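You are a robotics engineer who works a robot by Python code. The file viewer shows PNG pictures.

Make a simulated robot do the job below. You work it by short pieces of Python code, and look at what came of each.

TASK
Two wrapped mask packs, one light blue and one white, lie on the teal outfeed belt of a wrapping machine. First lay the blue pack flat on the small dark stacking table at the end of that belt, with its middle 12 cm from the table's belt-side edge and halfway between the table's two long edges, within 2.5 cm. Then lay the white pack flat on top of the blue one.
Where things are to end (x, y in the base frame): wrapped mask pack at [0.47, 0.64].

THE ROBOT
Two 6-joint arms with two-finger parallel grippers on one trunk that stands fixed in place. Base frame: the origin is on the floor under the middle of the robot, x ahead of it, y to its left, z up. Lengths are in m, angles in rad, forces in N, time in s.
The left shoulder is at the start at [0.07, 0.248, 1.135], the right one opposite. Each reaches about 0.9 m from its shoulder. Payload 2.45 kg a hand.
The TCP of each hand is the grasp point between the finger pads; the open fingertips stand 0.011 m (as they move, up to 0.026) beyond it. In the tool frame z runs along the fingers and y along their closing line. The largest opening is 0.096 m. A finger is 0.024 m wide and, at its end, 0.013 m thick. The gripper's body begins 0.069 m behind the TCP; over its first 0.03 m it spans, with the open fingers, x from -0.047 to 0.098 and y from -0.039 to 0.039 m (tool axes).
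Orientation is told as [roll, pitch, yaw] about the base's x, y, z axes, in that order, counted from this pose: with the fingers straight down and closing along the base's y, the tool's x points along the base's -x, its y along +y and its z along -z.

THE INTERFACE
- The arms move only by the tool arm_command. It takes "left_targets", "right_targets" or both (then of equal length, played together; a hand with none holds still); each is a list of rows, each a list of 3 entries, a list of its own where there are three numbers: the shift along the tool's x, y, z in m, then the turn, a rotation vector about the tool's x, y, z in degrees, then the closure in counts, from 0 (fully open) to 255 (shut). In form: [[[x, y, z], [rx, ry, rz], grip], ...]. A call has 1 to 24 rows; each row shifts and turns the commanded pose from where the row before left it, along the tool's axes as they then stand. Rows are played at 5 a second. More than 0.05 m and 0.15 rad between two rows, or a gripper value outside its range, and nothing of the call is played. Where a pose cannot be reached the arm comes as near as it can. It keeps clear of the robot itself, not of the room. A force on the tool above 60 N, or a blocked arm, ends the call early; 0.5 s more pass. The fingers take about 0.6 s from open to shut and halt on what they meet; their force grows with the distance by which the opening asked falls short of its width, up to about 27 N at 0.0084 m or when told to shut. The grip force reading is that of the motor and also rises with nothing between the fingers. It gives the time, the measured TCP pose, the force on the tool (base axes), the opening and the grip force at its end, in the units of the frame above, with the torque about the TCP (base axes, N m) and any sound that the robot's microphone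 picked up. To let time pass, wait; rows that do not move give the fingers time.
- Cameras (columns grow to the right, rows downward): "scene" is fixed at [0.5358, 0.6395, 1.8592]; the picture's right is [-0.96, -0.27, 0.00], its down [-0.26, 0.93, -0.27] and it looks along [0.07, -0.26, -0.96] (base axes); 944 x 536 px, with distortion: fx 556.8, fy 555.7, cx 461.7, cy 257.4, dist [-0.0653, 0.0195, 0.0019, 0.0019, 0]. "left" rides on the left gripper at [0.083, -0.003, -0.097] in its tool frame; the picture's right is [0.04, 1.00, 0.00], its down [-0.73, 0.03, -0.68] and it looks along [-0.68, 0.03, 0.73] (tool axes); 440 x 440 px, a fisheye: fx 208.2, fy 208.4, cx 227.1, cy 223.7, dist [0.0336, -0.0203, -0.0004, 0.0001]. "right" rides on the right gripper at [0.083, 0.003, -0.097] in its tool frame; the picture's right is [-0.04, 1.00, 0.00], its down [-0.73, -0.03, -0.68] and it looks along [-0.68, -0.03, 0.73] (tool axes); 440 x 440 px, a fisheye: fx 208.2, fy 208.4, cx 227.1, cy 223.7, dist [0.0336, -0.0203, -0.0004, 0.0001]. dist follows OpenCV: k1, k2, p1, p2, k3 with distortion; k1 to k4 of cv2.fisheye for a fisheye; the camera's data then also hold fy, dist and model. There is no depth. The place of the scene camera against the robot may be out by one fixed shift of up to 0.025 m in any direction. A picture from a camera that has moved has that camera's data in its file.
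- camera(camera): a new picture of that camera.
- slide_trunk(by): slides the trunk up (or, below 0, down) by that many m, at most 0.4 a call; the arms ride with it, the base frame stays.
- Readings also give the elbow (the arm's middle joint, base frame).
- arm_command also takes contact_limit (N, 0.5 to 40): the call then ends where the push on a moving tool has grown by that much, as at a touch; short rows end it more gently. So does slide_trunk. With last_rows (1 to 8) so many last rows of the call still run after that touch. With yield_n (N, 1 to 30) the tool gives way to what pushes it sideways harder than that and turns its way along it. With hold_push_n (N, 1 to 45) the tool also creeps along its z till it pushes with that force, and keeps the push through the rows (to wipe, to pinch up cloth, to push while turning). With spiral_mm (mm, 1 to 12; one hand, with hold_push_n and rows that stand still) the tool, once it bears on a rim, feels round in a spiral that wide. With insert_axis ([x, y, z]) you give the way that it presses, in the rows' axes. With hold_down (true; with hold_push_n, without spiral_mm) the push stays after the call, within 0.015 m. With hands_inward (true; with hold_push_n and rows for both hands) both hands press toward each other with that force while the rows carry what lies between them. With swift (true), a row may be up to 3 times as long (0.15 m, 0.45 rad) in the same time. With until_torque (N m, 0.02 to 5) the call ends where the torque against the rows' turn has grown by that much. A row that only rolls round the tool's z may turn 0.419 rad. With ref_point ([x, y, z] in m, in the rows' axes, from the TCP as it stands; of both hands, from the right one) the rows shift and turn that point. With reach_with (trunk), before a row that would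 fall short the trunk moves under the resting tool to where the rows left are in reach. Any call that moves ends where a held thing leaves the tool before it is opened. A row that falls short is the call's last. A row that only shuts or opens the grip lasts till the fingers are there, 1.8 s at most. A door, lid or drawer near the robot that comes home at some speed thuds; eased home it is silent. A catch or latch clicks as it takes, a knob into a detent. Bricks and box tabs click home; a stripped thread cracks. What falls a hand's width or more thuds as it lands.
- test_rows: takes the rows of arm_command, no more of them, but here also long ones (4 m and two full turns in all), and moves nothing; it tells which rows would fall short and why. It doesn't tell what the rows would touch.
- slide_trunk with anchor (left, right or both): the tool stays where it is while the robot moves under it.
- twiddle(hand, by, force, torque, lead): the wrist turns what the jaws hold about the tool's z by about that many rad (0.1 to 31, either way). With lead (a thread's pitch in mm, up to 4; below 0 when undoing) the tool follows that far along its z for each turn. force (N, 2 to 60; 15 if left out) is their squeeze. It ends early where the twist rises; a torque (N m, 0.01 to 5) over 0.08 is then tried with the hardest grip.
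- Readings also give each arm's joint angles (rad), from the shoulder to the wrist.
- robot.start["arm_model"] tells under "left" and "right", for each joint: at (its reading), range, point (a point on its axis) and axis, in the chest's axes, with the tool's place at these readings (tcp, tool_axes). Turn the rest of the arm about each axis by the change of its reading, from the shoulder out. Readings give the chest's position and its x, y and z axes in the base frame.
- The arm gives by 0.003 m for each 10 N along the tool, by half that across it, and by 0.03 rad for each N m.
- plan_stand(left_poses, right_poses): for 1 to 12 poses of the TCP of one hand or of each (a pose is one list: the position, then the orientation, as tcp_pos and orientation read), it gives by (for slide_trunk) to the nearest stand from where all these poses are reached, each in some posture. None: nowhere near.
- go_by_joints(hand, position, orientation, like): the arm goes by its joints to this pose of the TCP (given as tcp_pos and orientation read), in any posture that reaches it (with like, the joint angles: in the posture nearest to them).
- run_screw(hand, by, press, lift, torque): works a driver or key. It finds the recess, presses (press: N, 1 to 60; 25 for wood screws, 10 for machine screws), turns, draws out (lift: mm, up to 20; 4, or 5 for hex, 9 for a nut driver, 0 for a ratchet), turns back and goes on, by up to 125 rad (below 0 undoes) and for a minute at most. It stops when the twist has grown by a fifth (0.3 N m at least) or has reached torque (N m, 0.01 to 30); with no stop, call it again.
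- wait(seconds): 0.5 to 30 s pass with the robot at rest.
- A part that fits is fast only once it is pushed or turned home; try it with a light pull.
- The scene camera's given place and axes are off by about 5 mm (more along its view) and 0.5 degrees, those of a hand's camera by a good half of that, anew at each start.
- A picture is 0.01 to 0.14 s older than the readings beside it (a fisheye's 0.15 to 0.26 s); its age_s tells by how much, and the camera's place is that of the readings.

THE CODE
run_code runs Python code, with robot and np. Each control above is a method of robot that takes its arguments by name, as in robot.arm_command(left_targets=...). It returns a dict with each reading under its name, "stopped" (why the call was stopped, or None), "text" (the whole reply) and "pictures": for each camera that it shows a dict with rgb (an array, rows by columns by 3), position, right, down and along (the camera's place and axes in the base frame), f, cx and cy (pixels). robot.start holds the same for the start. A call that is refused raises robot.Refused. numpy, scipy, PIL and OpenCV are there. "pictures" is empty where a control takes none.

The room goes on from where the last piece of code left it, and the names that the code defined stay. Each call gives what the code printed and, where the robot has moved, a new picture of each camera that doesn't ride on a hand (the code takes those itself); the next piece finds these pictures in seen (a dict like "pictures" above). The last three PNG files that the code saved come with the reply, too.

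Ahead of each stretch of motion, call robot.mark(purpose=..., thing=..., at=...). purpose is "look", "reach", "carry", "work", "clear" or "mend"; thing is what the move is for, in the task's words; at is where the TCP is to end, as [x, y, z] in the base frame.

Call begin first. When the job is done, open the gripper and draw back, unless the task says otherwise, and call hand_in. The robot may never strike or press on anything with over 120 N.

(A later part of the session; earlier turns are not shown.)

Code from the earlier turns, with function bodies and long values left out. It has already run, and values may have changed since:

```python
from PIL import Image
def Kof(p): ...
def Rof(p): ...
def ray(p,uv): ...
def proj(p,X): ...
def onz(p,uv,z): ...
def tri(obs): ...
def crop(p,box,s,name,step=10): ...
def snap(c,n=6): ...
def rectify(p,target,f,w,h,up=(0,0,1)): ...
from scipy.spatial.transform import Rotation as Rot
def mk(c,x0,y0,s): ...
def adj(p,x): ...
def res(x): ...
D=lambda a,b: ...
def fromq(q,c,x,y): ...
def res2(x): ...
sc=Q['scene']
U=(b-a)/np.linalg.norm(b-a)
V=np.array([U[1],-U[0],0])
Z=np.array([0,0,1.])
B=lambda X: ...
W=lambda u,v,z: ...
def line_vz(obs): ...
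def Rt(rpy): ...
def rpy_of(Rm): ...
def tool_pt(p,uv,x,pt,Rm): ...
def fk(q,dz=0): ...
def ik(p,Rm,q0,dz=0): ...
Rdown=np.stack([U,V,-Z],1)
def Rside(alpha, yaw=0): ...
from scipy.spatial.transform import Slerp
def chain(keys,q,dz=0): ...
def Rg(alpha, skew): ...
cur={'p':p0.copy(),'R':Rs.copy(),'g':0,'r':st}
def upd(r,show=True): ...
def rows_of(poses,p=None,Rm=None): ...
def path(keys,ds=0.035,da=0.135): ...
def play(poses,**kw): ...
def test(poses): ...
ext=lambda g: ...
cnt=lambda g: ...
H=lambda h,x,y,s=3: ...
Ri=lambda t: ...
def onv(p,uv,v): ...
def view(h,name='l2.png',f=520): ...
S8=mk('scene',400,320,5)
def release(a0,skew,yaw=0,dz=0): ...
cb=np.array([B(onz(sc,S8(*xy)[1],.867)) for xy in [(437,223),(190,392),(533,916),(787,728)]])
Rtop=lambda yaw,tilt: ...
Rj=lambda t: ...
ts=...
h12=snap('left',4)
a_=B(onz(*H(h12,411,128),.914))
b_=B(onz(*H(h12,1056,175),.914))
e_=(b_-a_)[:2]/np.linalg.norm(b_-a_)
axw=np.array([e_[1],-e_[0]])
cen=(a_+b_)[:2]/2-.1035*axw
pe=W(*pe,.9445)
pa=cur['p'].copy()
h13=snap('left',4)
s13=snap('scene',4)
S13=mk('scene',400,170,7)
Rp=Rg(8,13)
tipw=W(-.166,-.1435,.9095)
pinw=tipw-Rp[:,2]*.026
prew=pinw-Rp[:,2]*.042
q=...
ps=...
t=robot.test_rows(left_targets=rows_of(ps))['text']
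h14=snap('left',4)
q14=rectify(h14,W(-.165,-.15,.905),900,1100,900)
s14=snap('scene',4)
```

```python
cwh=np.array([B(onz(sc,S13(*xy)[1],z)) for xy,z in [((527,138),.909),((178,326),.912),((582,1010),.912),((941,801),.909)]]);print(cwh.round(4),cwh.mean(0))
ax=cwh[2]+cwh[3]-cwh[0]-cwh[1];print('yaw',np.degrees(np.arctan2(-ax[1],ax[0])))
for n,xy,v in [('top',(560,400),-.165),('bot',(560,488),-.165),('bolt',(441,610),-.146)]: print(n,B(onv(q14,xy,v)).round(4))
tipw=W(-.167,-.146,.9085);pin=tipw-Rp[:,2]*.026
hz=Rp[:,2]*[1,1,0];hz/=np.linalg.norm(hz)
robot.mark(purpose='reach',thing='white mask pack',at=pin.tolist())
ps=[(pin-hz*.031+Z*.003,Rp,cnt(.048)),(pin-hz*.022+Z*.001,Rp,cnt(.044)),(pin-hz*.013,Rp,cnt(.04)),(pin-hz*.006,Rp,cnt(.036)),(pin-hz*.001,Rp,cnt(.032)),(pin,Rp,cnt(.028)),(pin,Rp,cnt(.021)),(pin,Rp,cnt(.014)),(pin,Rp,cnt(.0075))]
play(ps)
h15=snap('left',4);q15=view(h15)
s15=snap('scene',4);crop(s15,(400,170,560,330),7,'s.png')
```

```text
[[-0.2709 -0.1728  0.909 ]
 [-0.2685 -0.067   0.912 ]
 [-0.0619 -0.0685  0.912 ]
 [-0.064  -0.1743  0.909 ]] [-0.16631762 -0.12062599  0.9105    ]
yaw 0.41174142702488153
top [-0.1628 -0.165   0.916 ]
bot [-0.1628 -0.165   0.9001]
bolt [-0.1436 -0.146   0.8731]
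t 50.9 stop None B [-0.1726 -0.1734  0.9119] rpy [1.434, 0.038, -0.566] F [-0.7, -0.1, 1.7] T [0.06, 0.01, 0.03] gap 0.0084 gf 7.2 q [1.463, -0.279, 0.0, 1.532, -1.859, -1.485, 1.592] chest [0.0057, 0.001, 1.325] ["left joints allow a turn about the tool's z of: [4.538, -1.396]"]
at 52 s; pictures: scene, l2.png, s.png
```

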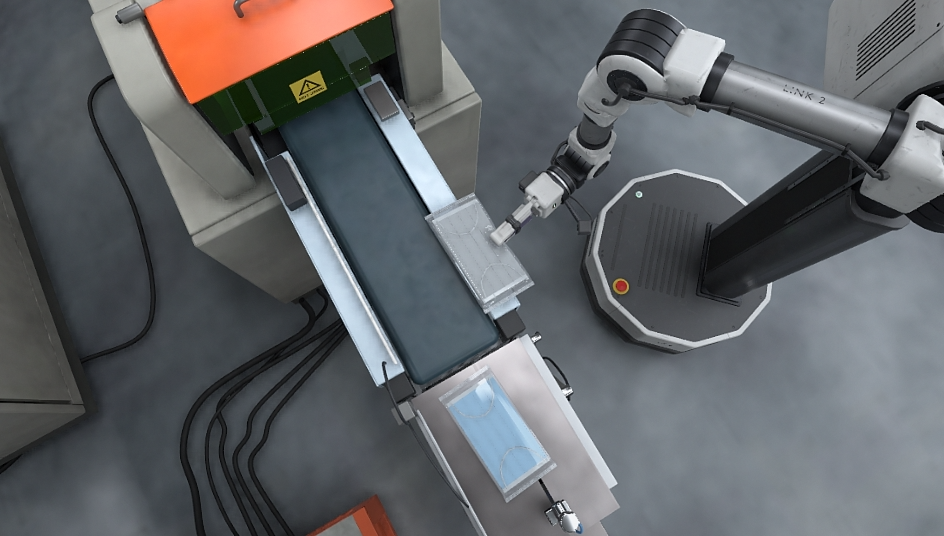

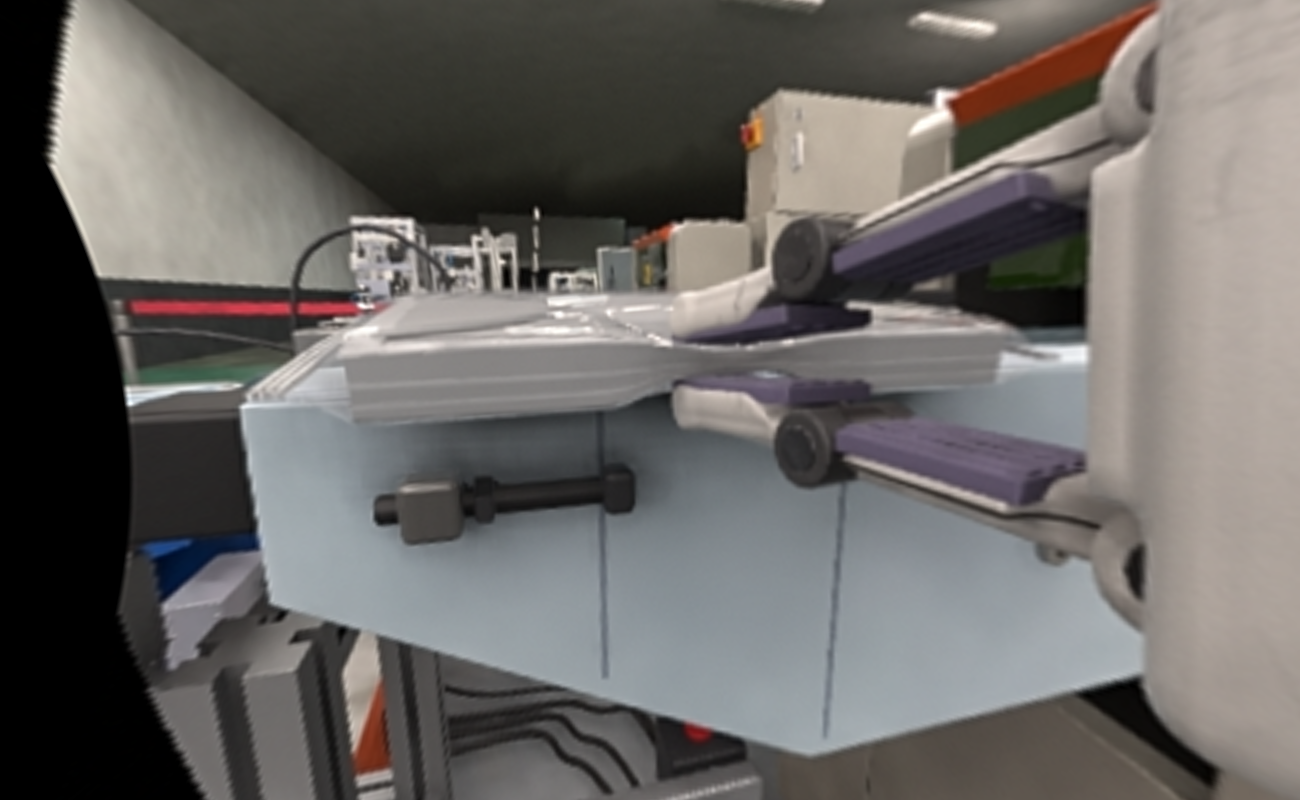

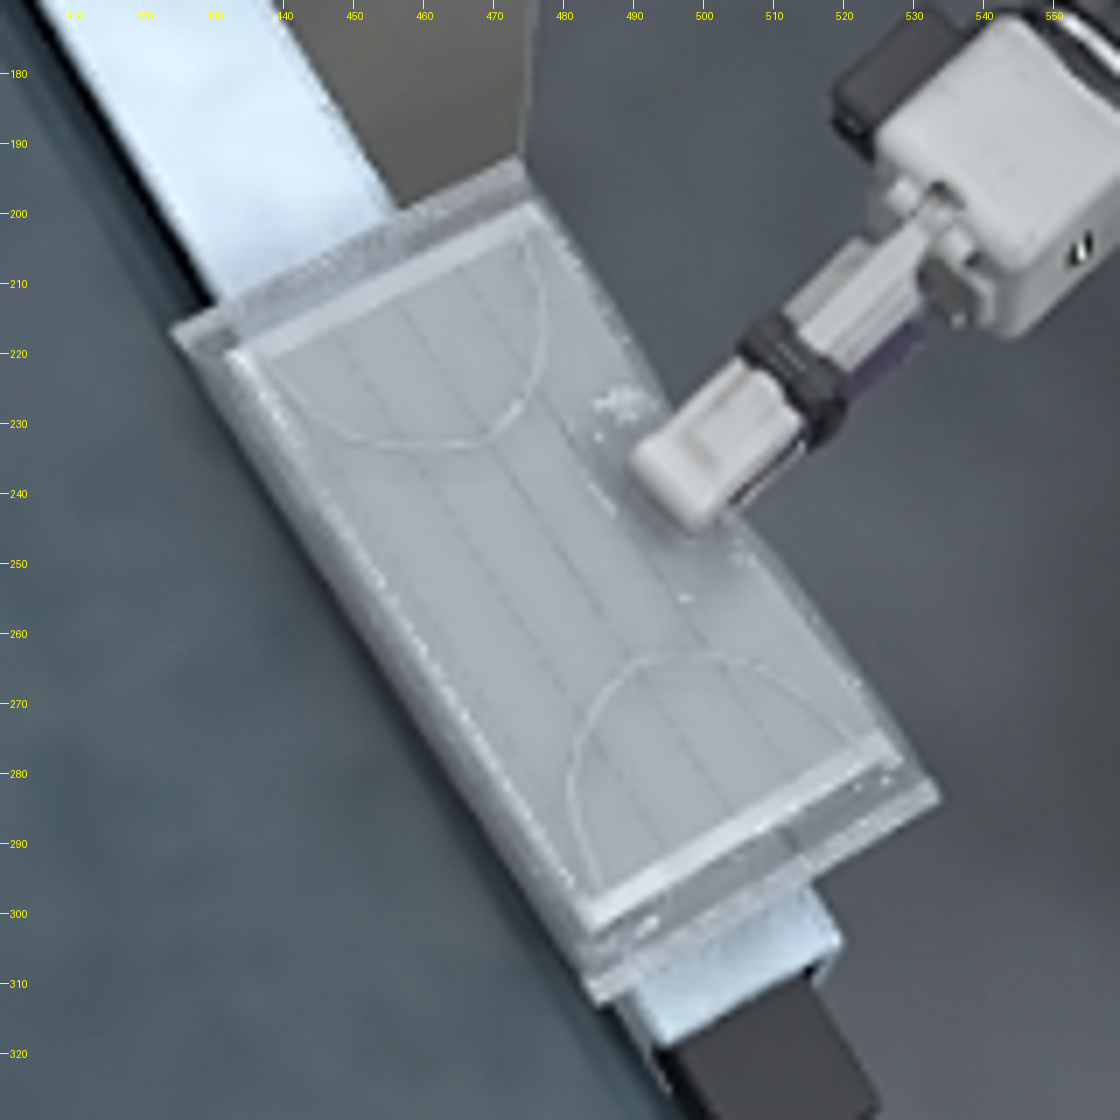

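```python
Rz=Rot.from_rotvec(Z*np.radians(4.4)).as_matrix();g=cnt(.0075)
layw=W(.110,-.0465,.906)
robot.mark(purpose='carry',thing='white mask pack',at=layw.tolist())
p=cur['p'].copy();Rc=cur['R'].copy()
first=[(p+Z*.005,Rp,g),(p+Z*.015+V*.002,Rp,g)]
cur['p'],cur['R']=first[-1][:2]
ps=first+path([(W(-.16,-.162,.955),Rp,g),(W(-.05,-.11,.972),Rp,g),(W(.085,-.056,.968),Rz@Rg(8,13),g),(W(.109,-.047,.945),Rz@Rg(9,13),g)],ds=.028)
cur['p'],cur['R']=p,Rc
t=robot.test_rows(left_targets=rows_of(ps+[(layw,Rz@Rg(12,13),g)]))['text'];print(len(ps),t)
if t.startswith('every'):
    play(ps)
    h16=snap('left',4);q16=view(h16)
    s16=snap('scene',4);crop(s16,(400,320,640,536),5,'s.png')
```

```text
15 every row is in reach
t 55.9 stop None B [ 0.1088 -0.0466  0.946 ] rpy [1.415, 0.029, -0.492] F [-0.6, 0.8, -0.3] T [-0.03, 0.04, 0.0] gap 0.0047 gf 12.0 q [1.548, 0.539, 0.0, 1.843, -2.604, -1.665, 1.703] chest [0.0056, 0.003, 1.3242] ["left joints allow a turn about the tool's z of: [4.712, -1.222]"]
at 57 s; pictures: scene, l2.png, s.png
```

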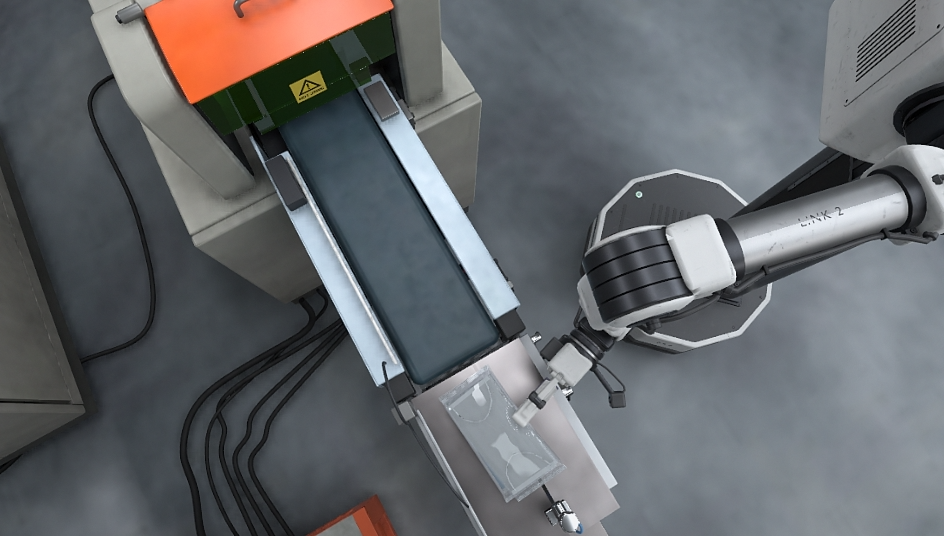

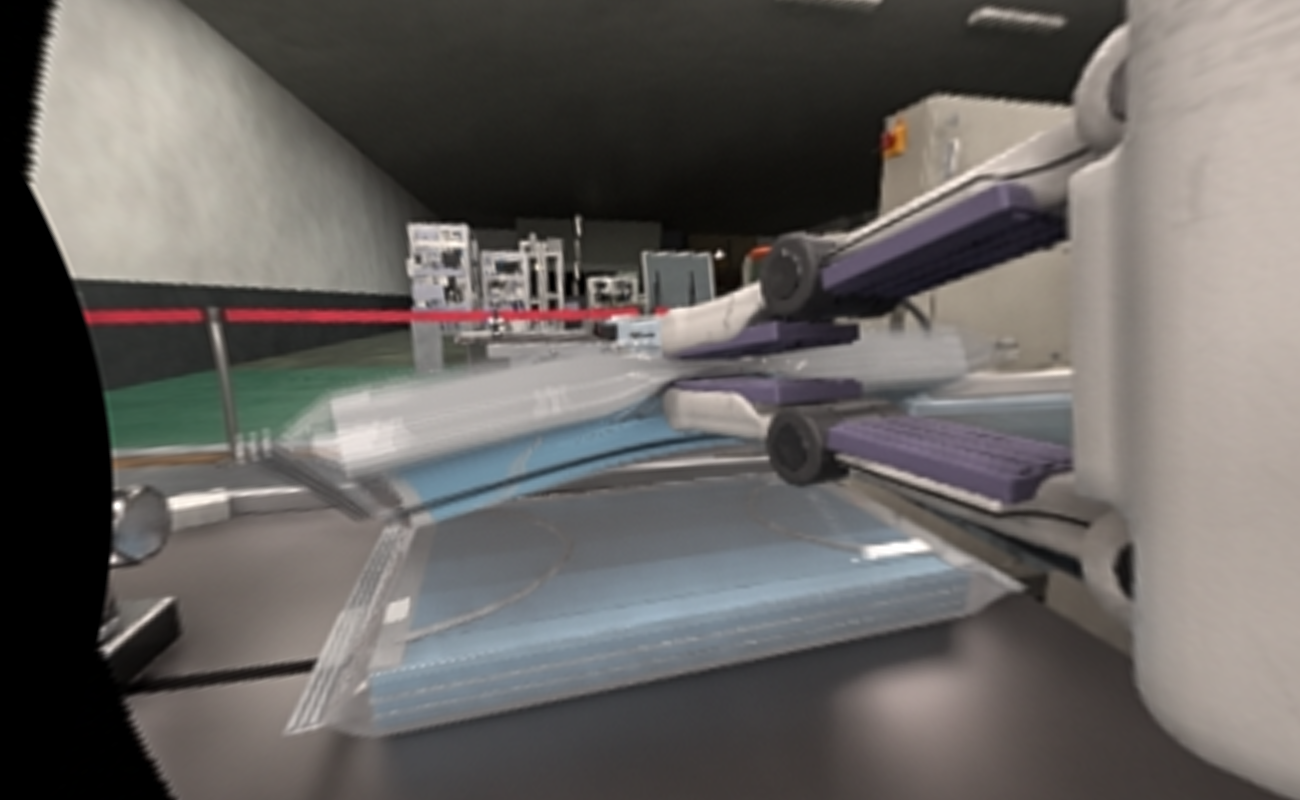

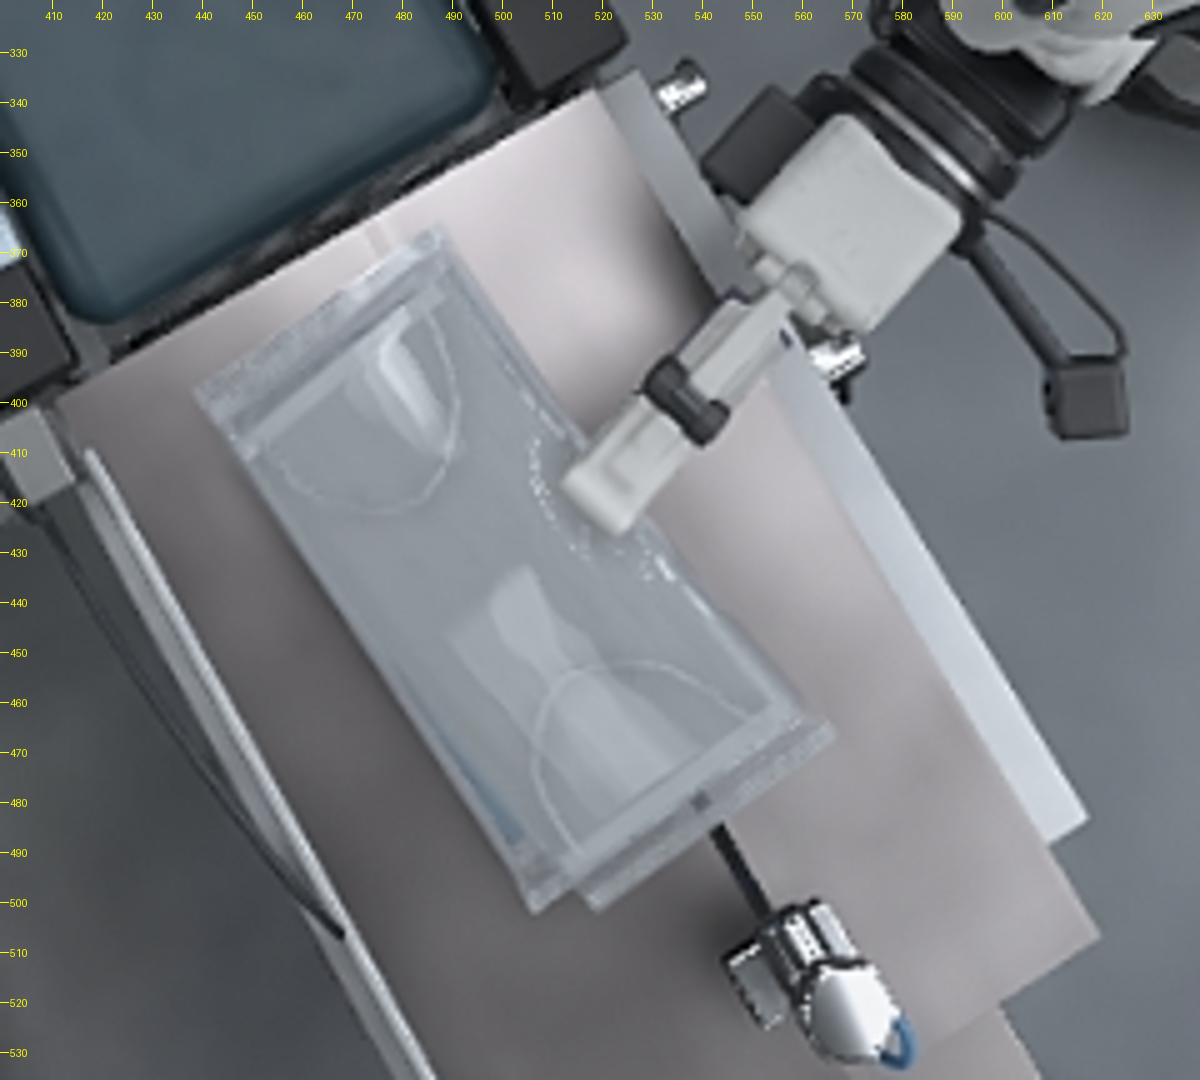

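```python
h16=snap('left',2);q16=view(h16)
s16=snap('scene',3);crop(s16,(400,320,640,536),5,'s.png')
```

```text
at 60 s; pictures: l2.png, s.png
```

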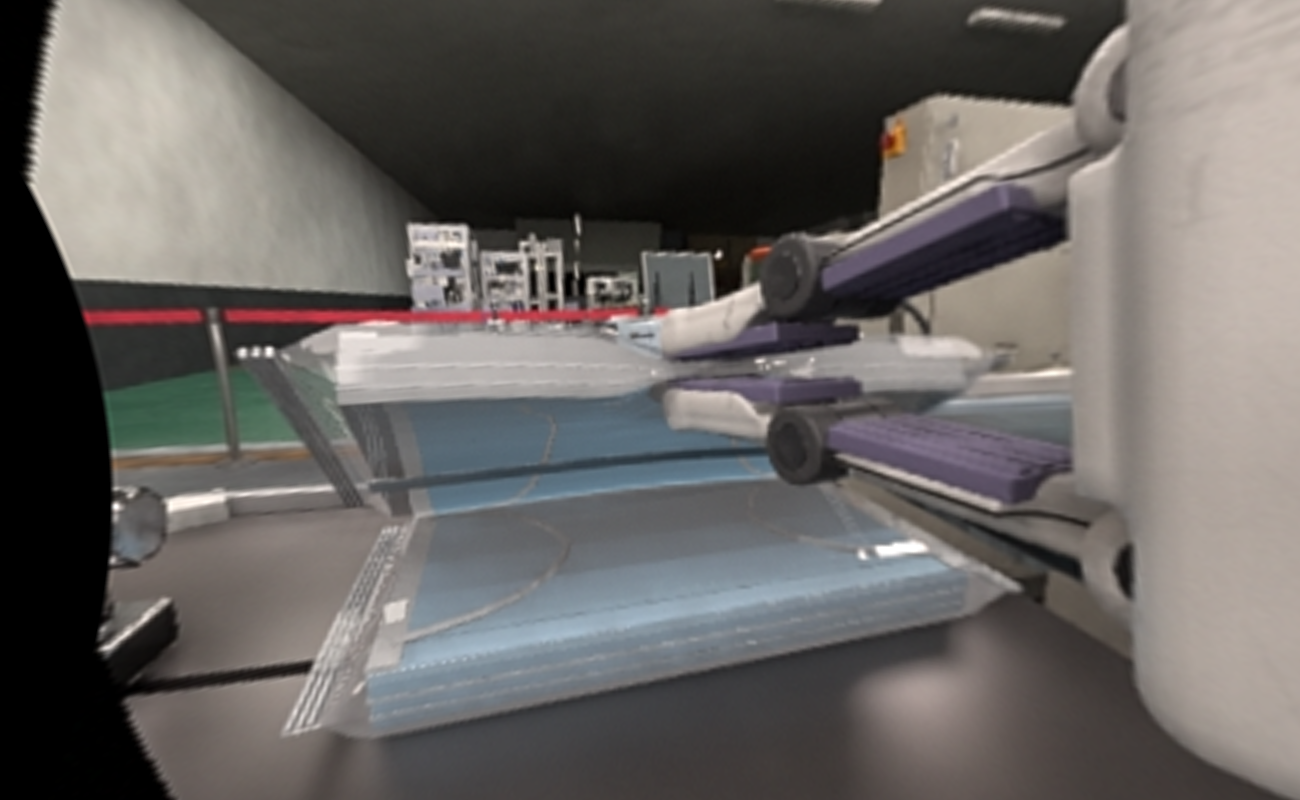

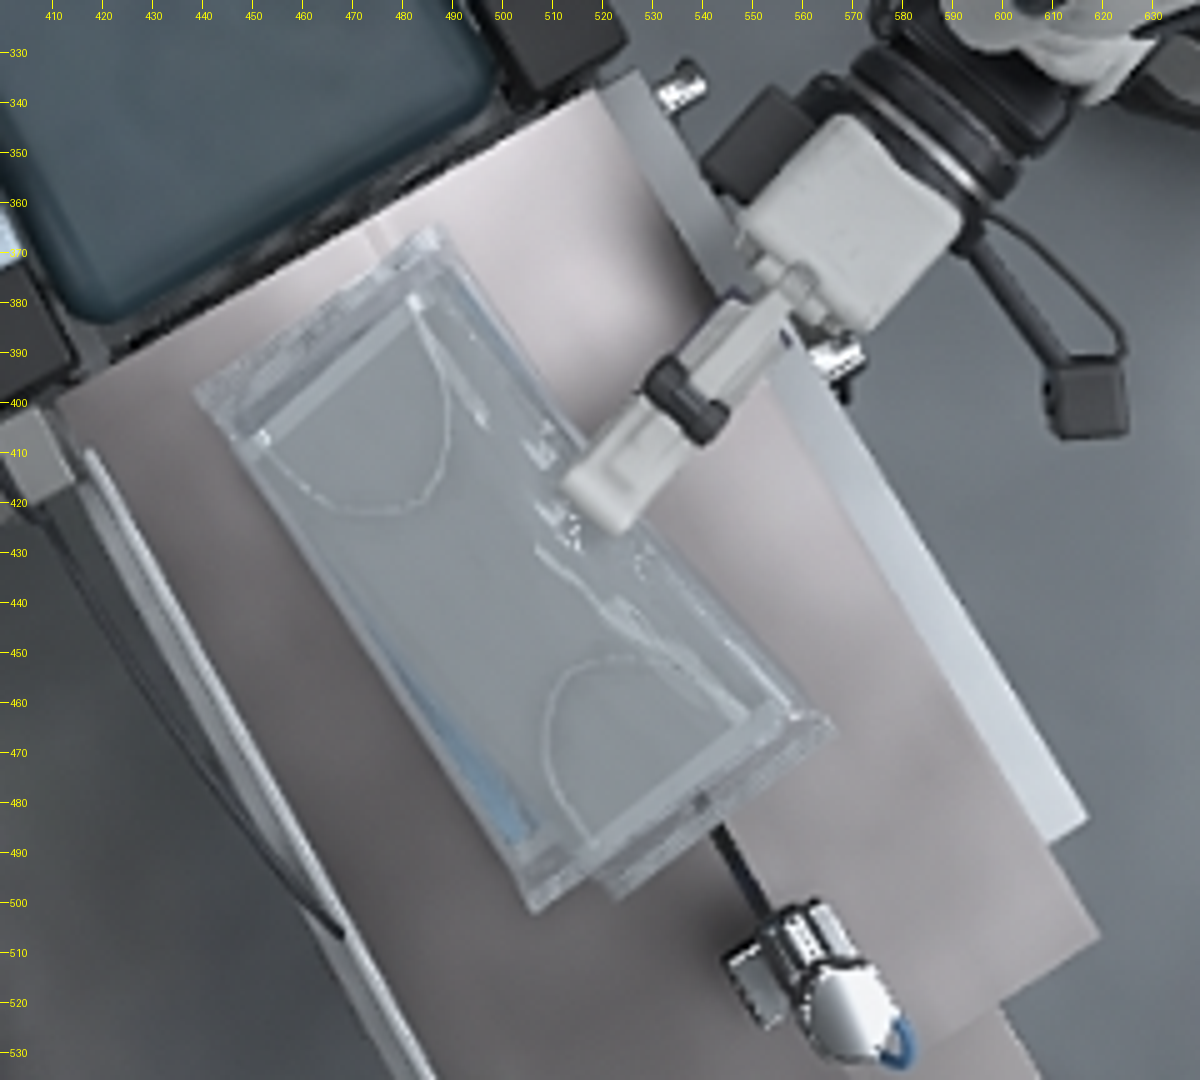

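```python
dn,e1=tri([(q16,(236,351)),(sc,S8(838,727)[1])]);df,e2=tri([(q16,(352,506)),(sc,S8(615,902)[1])]);un=onz(sc,S8(424,232)[1],.945)
dn,df,un=B(dn),B(df),B(un);print(dn.round(4),df.round(4),un.round(4),np.round(e1+e2,4))
ax=dn-un;yw=np.degrees(np.arctan2(-ax[1],ax[0]));mid=(dn+un)/2;want=(cb[0]+cb[3])/2
dy=float(np.clip(4.8-yw,-4,2));d=np.clip((want-mid)[:2]+[0,-.003],-.01,.01);print(yw,mid,want,dy,d)
yawl=4.4+dy;Rz=Rot.from_rotvec(Z*np.radians(yawl)).as_matrix()
layw=W(*(B(cur['p'])[:2]+d),.905)
ps=path([(layw,Rz@Rg(12,13),g)],ds=.009)
t=robot.test_rows(left_targets=rows_of(ps))['text'];print(t)
if t.startswith('every'):
    robot.mark(purpose='carry',thing='white mask pack',at=layw.tolist())
    play(ps,contact_limit=3.5)
    h17=snap('left',2);q17=view(h17)
    s17=snap('scene',3);crop(s17,(400,320,640,536),5,'s.png')
```

```text
[ 0.2145 -0.0589  0.9489] [0.2329 0.0272 0.8865] [ 0.0181 -0.0236  0.945 ] [0.0002 0.0002 0.0026 0.0026]
10.200932842510468 [ 0.11628328 -0.0412716   0.94693117] [ 0.11716658 -0.0446179   0.867     ] -4.0 [ 0.0008833 -0.0063463]
every row is in reach
t 63.9 stop None B [ 0.1096 -0.0523  0.9036] rpy [1.374, 0.047, -0.563] F [0.6, -0.2, 0.4] T [-0.01, -0.03, 0.04] gap 0.0047 gf 11.8 q [1.438, 0.513, 0.0, 1.766, -2.66, -1.621, 1.73] chest [0.0056, 0.0029, 1.3242] ["left joints allow a turn about the tool's z of: [4.712, -1.222]"]
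at 65 s; pictures: scene, l2.png, s.png
```

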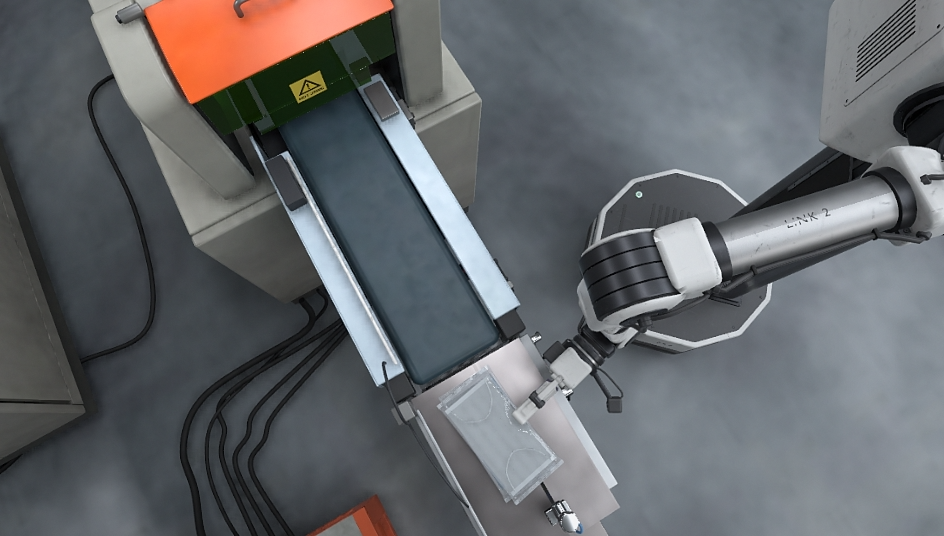

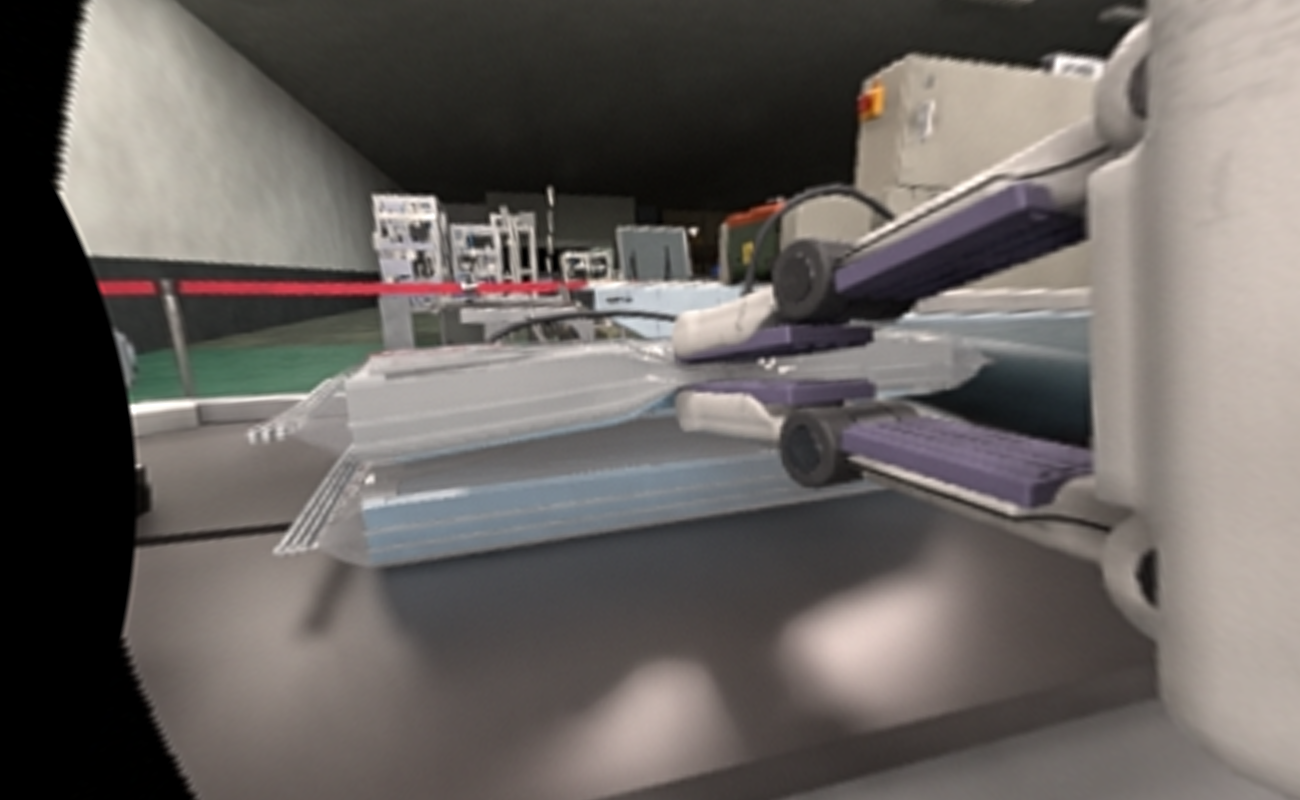

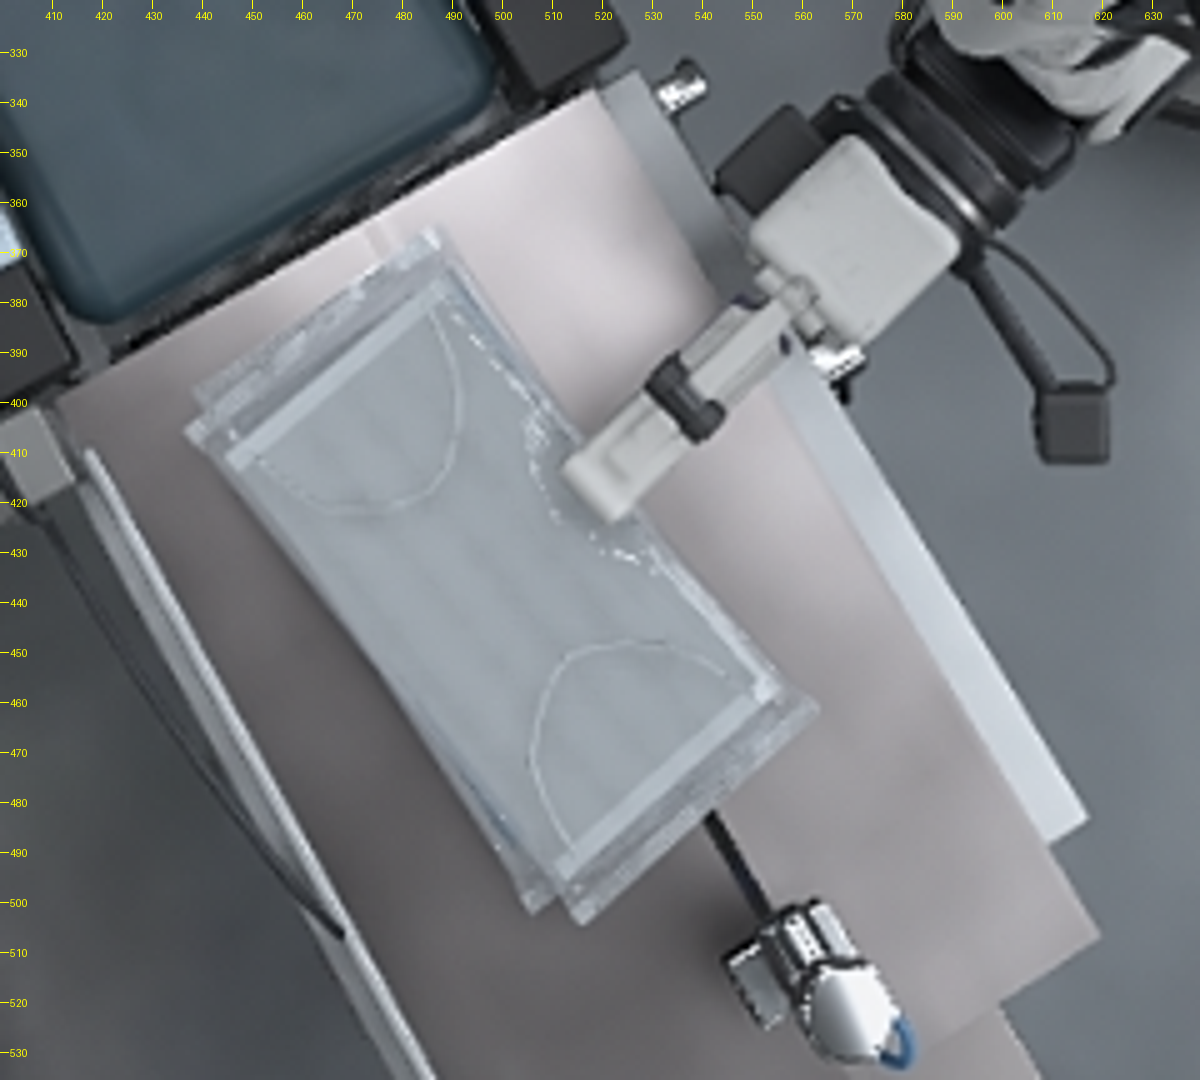

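```python
c=np.array([B(onz(sc,S8(*xy)[1],z)) for xy,z in [((440,240),.90),((183,431),.89),((581,927),.89),((822,706),.897)]]);print(c.round(4),c.mean(0))
ps=release(12,13,yawl,dz=.001);t=robot.test_rows(left_targets=rows_of(ps))['text'];print(t)
if t.startswith('every'):
    robot.mark(purpose='clear',thing='white mask pack',at=ps[-1][0].tolist())
    play(ps)
    h18=snap('left',3);q18=view(h18)
    s18=snap('scene',3);crop(s18,(400,320,640,536),5,'s.png')
```

```text
[[ 0.0211 -0.0307  0.9   ]
 [ 0.0334  0.0767  0.89  ]
 [ 0.2359  0.0402  0.89  ]
 [ 0.2152 -0.0642  0.897 ]] [0.12639003 0.00549661 0.89425   ]
every row is in reach
t 69.1 stop None B [ 0.1105 -0.084   0.9347] rpy [1.074, 0.113, -0.584] F [0.2, -0.6, 0.3] T [-0.02, 0.0, 0.01] gap 0.0455 gf 0.1 q [1.712, 0.679, 0.0, 2.053, -2.77, -1.457, 1.501] chest [0.0053, 0.003, 1.3242] ["left joints allow a turn about the tool's z of: [4.363, -1.396]"]
at 69 s; pictures: scene, l2.png, s.png
```

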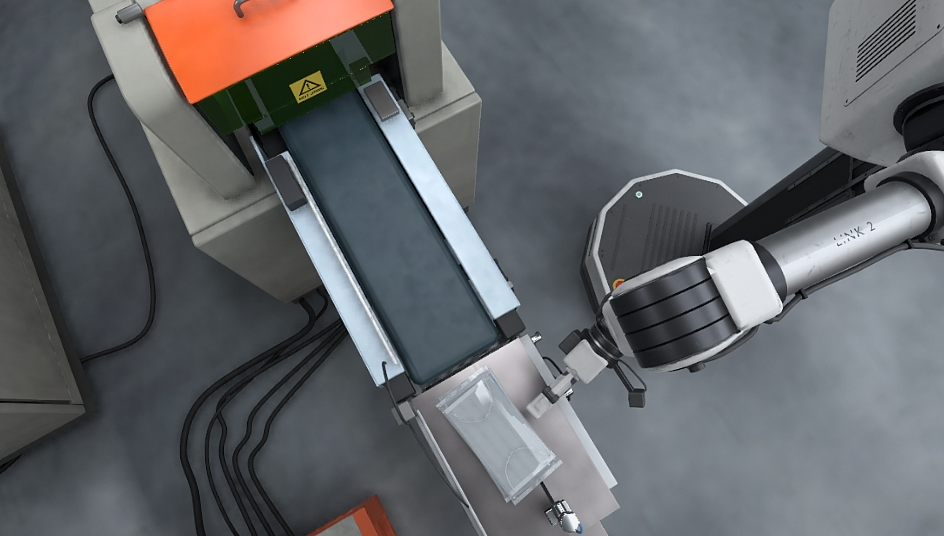

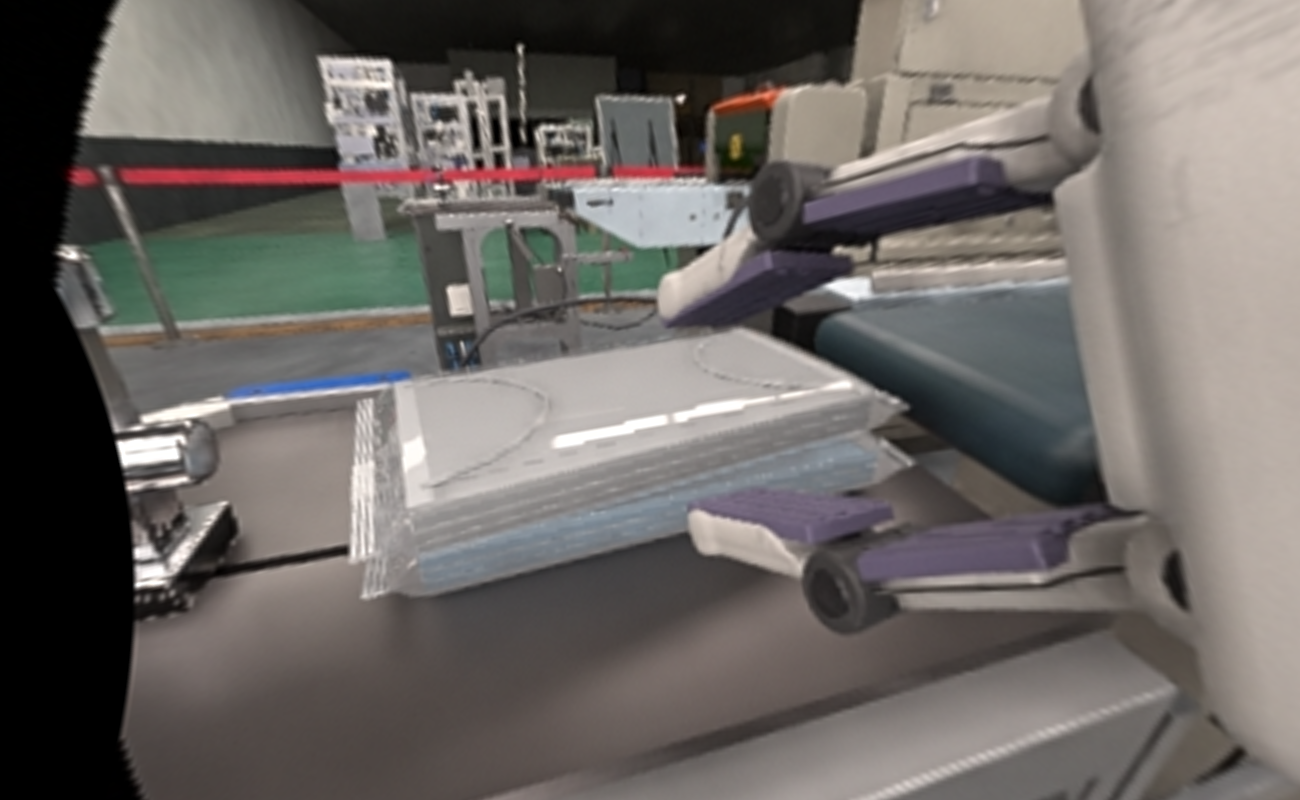

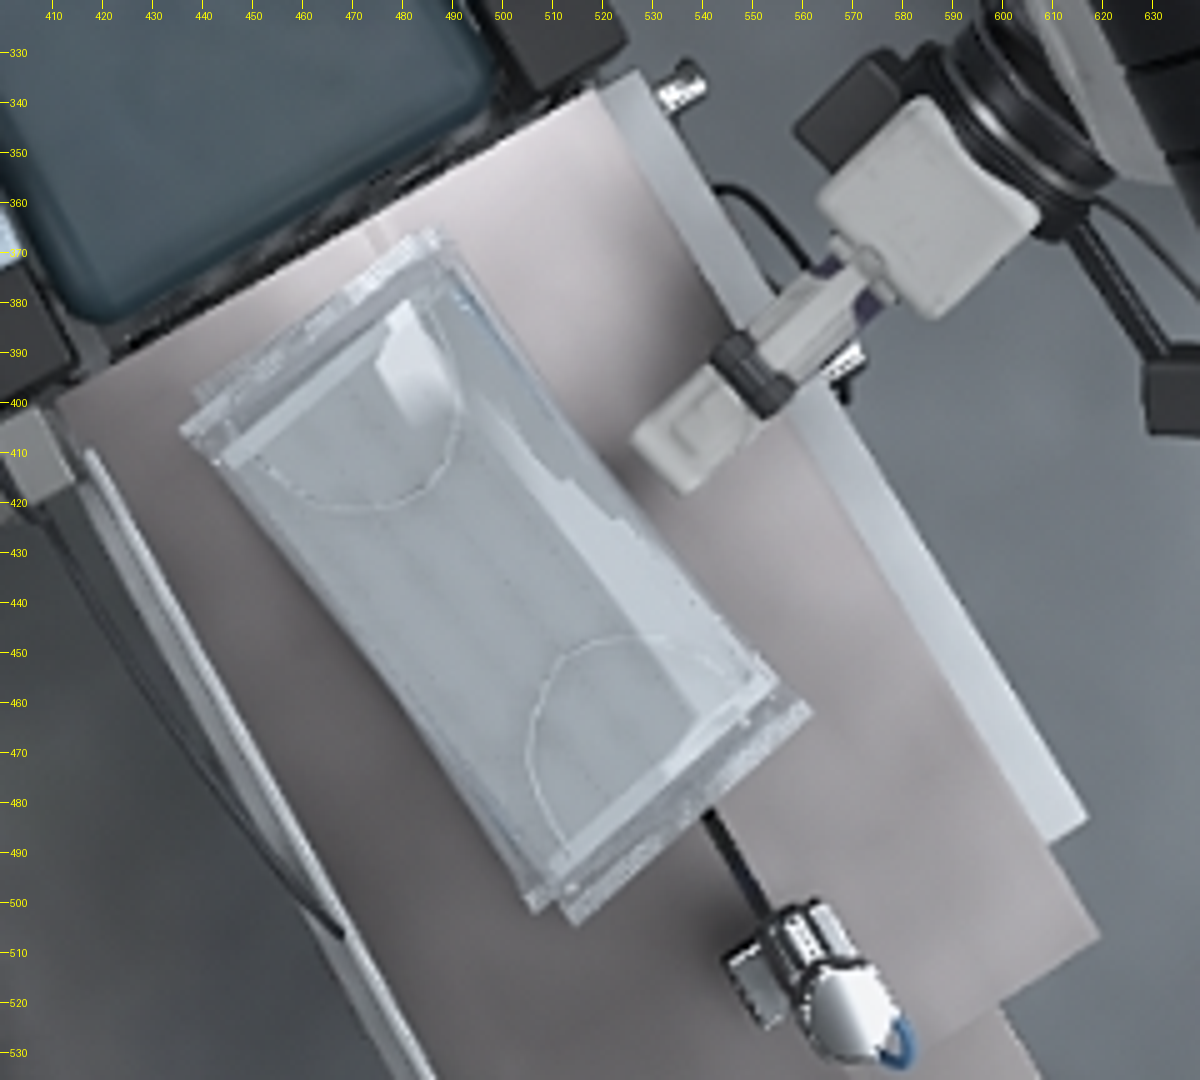

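```python
pe=W(.05,-.15,1.03)
ps=path([(W(.10,-.108,.965),Rg(33,15),cnt(.06)),(pe,Rg(45,20),0)])
t=robot.test_rows(left_targets=rows_of(ps))['text'];print(t)
if t.startswith('every'):
    robot.mark(purpose='clear',thing='white mask pack',at=pe.tolist())
    play(ps)
h19=snap('left',3);Image.fromarray(rectify(h19,W(.12,0,.88),900,1100,800)['rgb']).save('l2.png')
s19=snap('scene',4);crop(s19,(400,320,640,536),5,'s.png')
c=np.array([B(onz(sc,S8(*xy)[1],.89)) for xy in [(424,238),(178,431),(576,927),(816,711)]]);print(c.mean(0),W(*c.mean(0)),cb.mean(0))
ax=c[2]+c[3]-c[0]-c[1];print('yaw',np.degrees(np.arctan2(-ax[1],ax[0])))
```

```text
every row is in reach
t 70.6 stop None B [ 0.0498 -0.1512  1.0305] rpy [0.814, 0.237, -0.538] F [0.5, 0.8, 0.1] T [-0.01, 0.01, 0.0] gap 0.096 gf 0.0 q [2.114, 0.473, 0.0, 2.332, -2.299, -1.197, 1.302] chest [0.0054, 0.0011, 1.3247] ["left joints allow a turn about the tool's z of: [4.189, -1.571]"]
[0.12542656 0.00756071 0.89      ] [0.4653312  0.64530272 0.89      ] [0.12145352 0.00790765 0.867     ]
yaw 10.15938577278806
at 71 s; pictures: scene, l2.png, s.png
```

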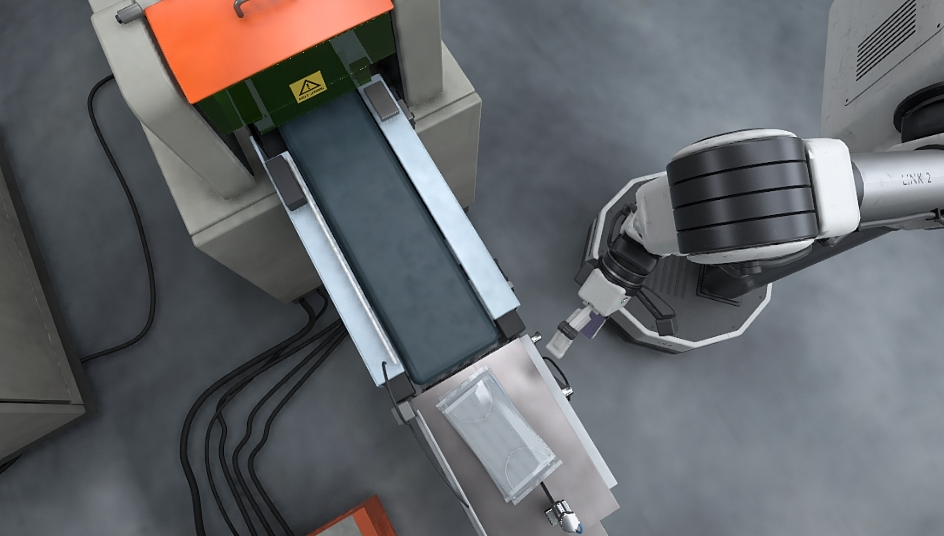

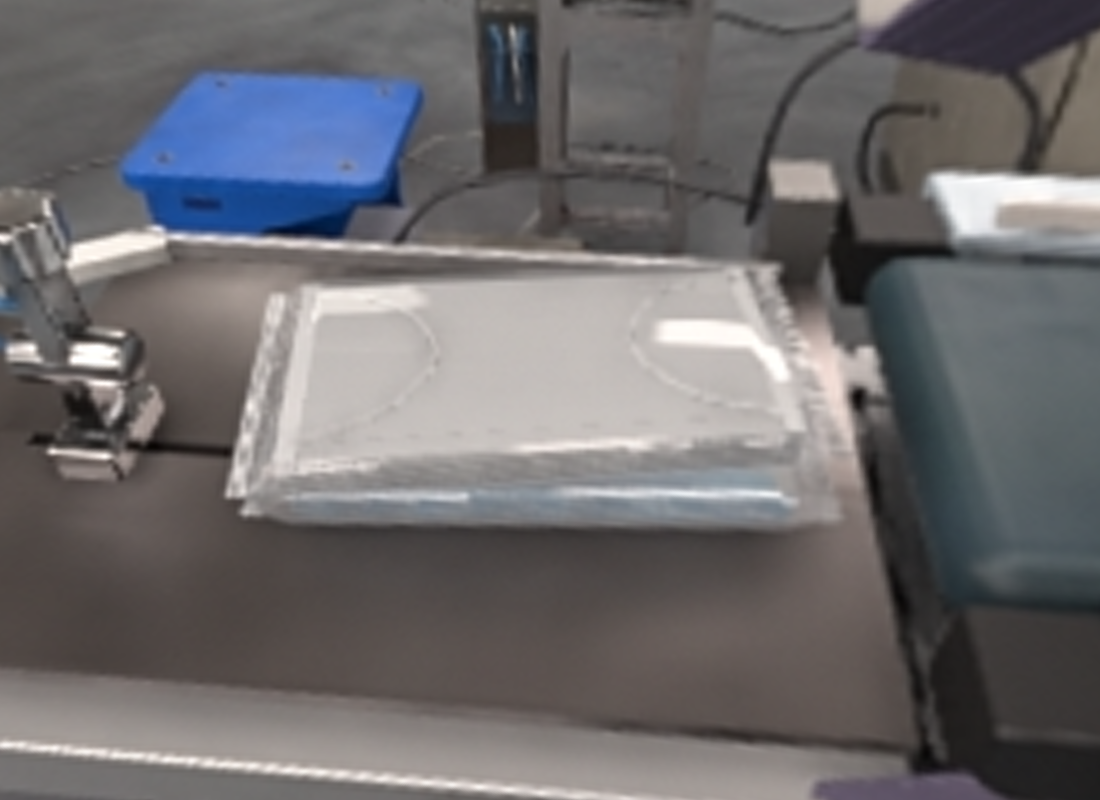

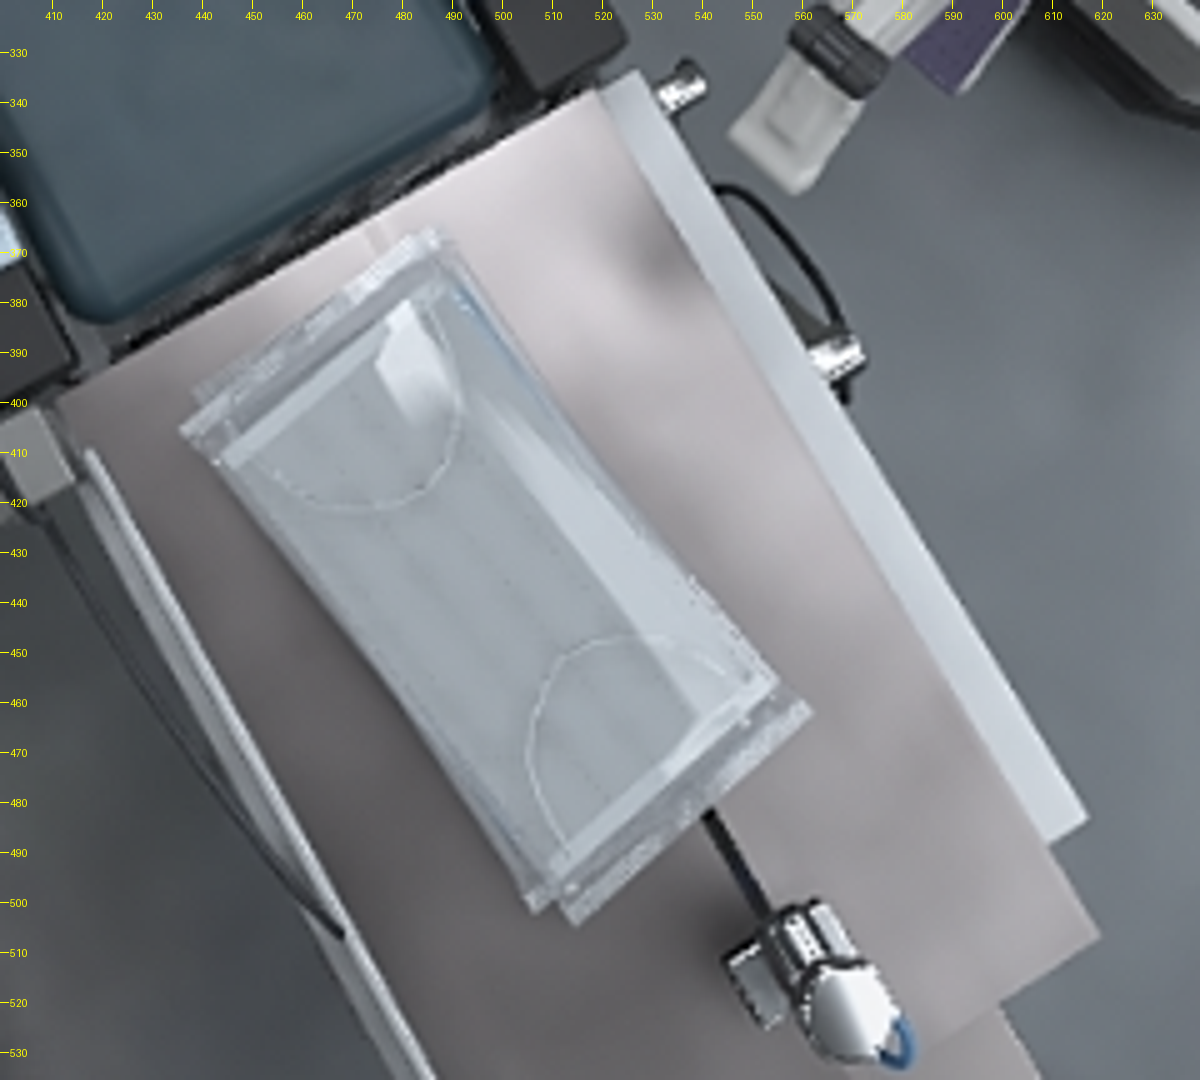

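Request:
hand_in()

```text
Handed in.
```

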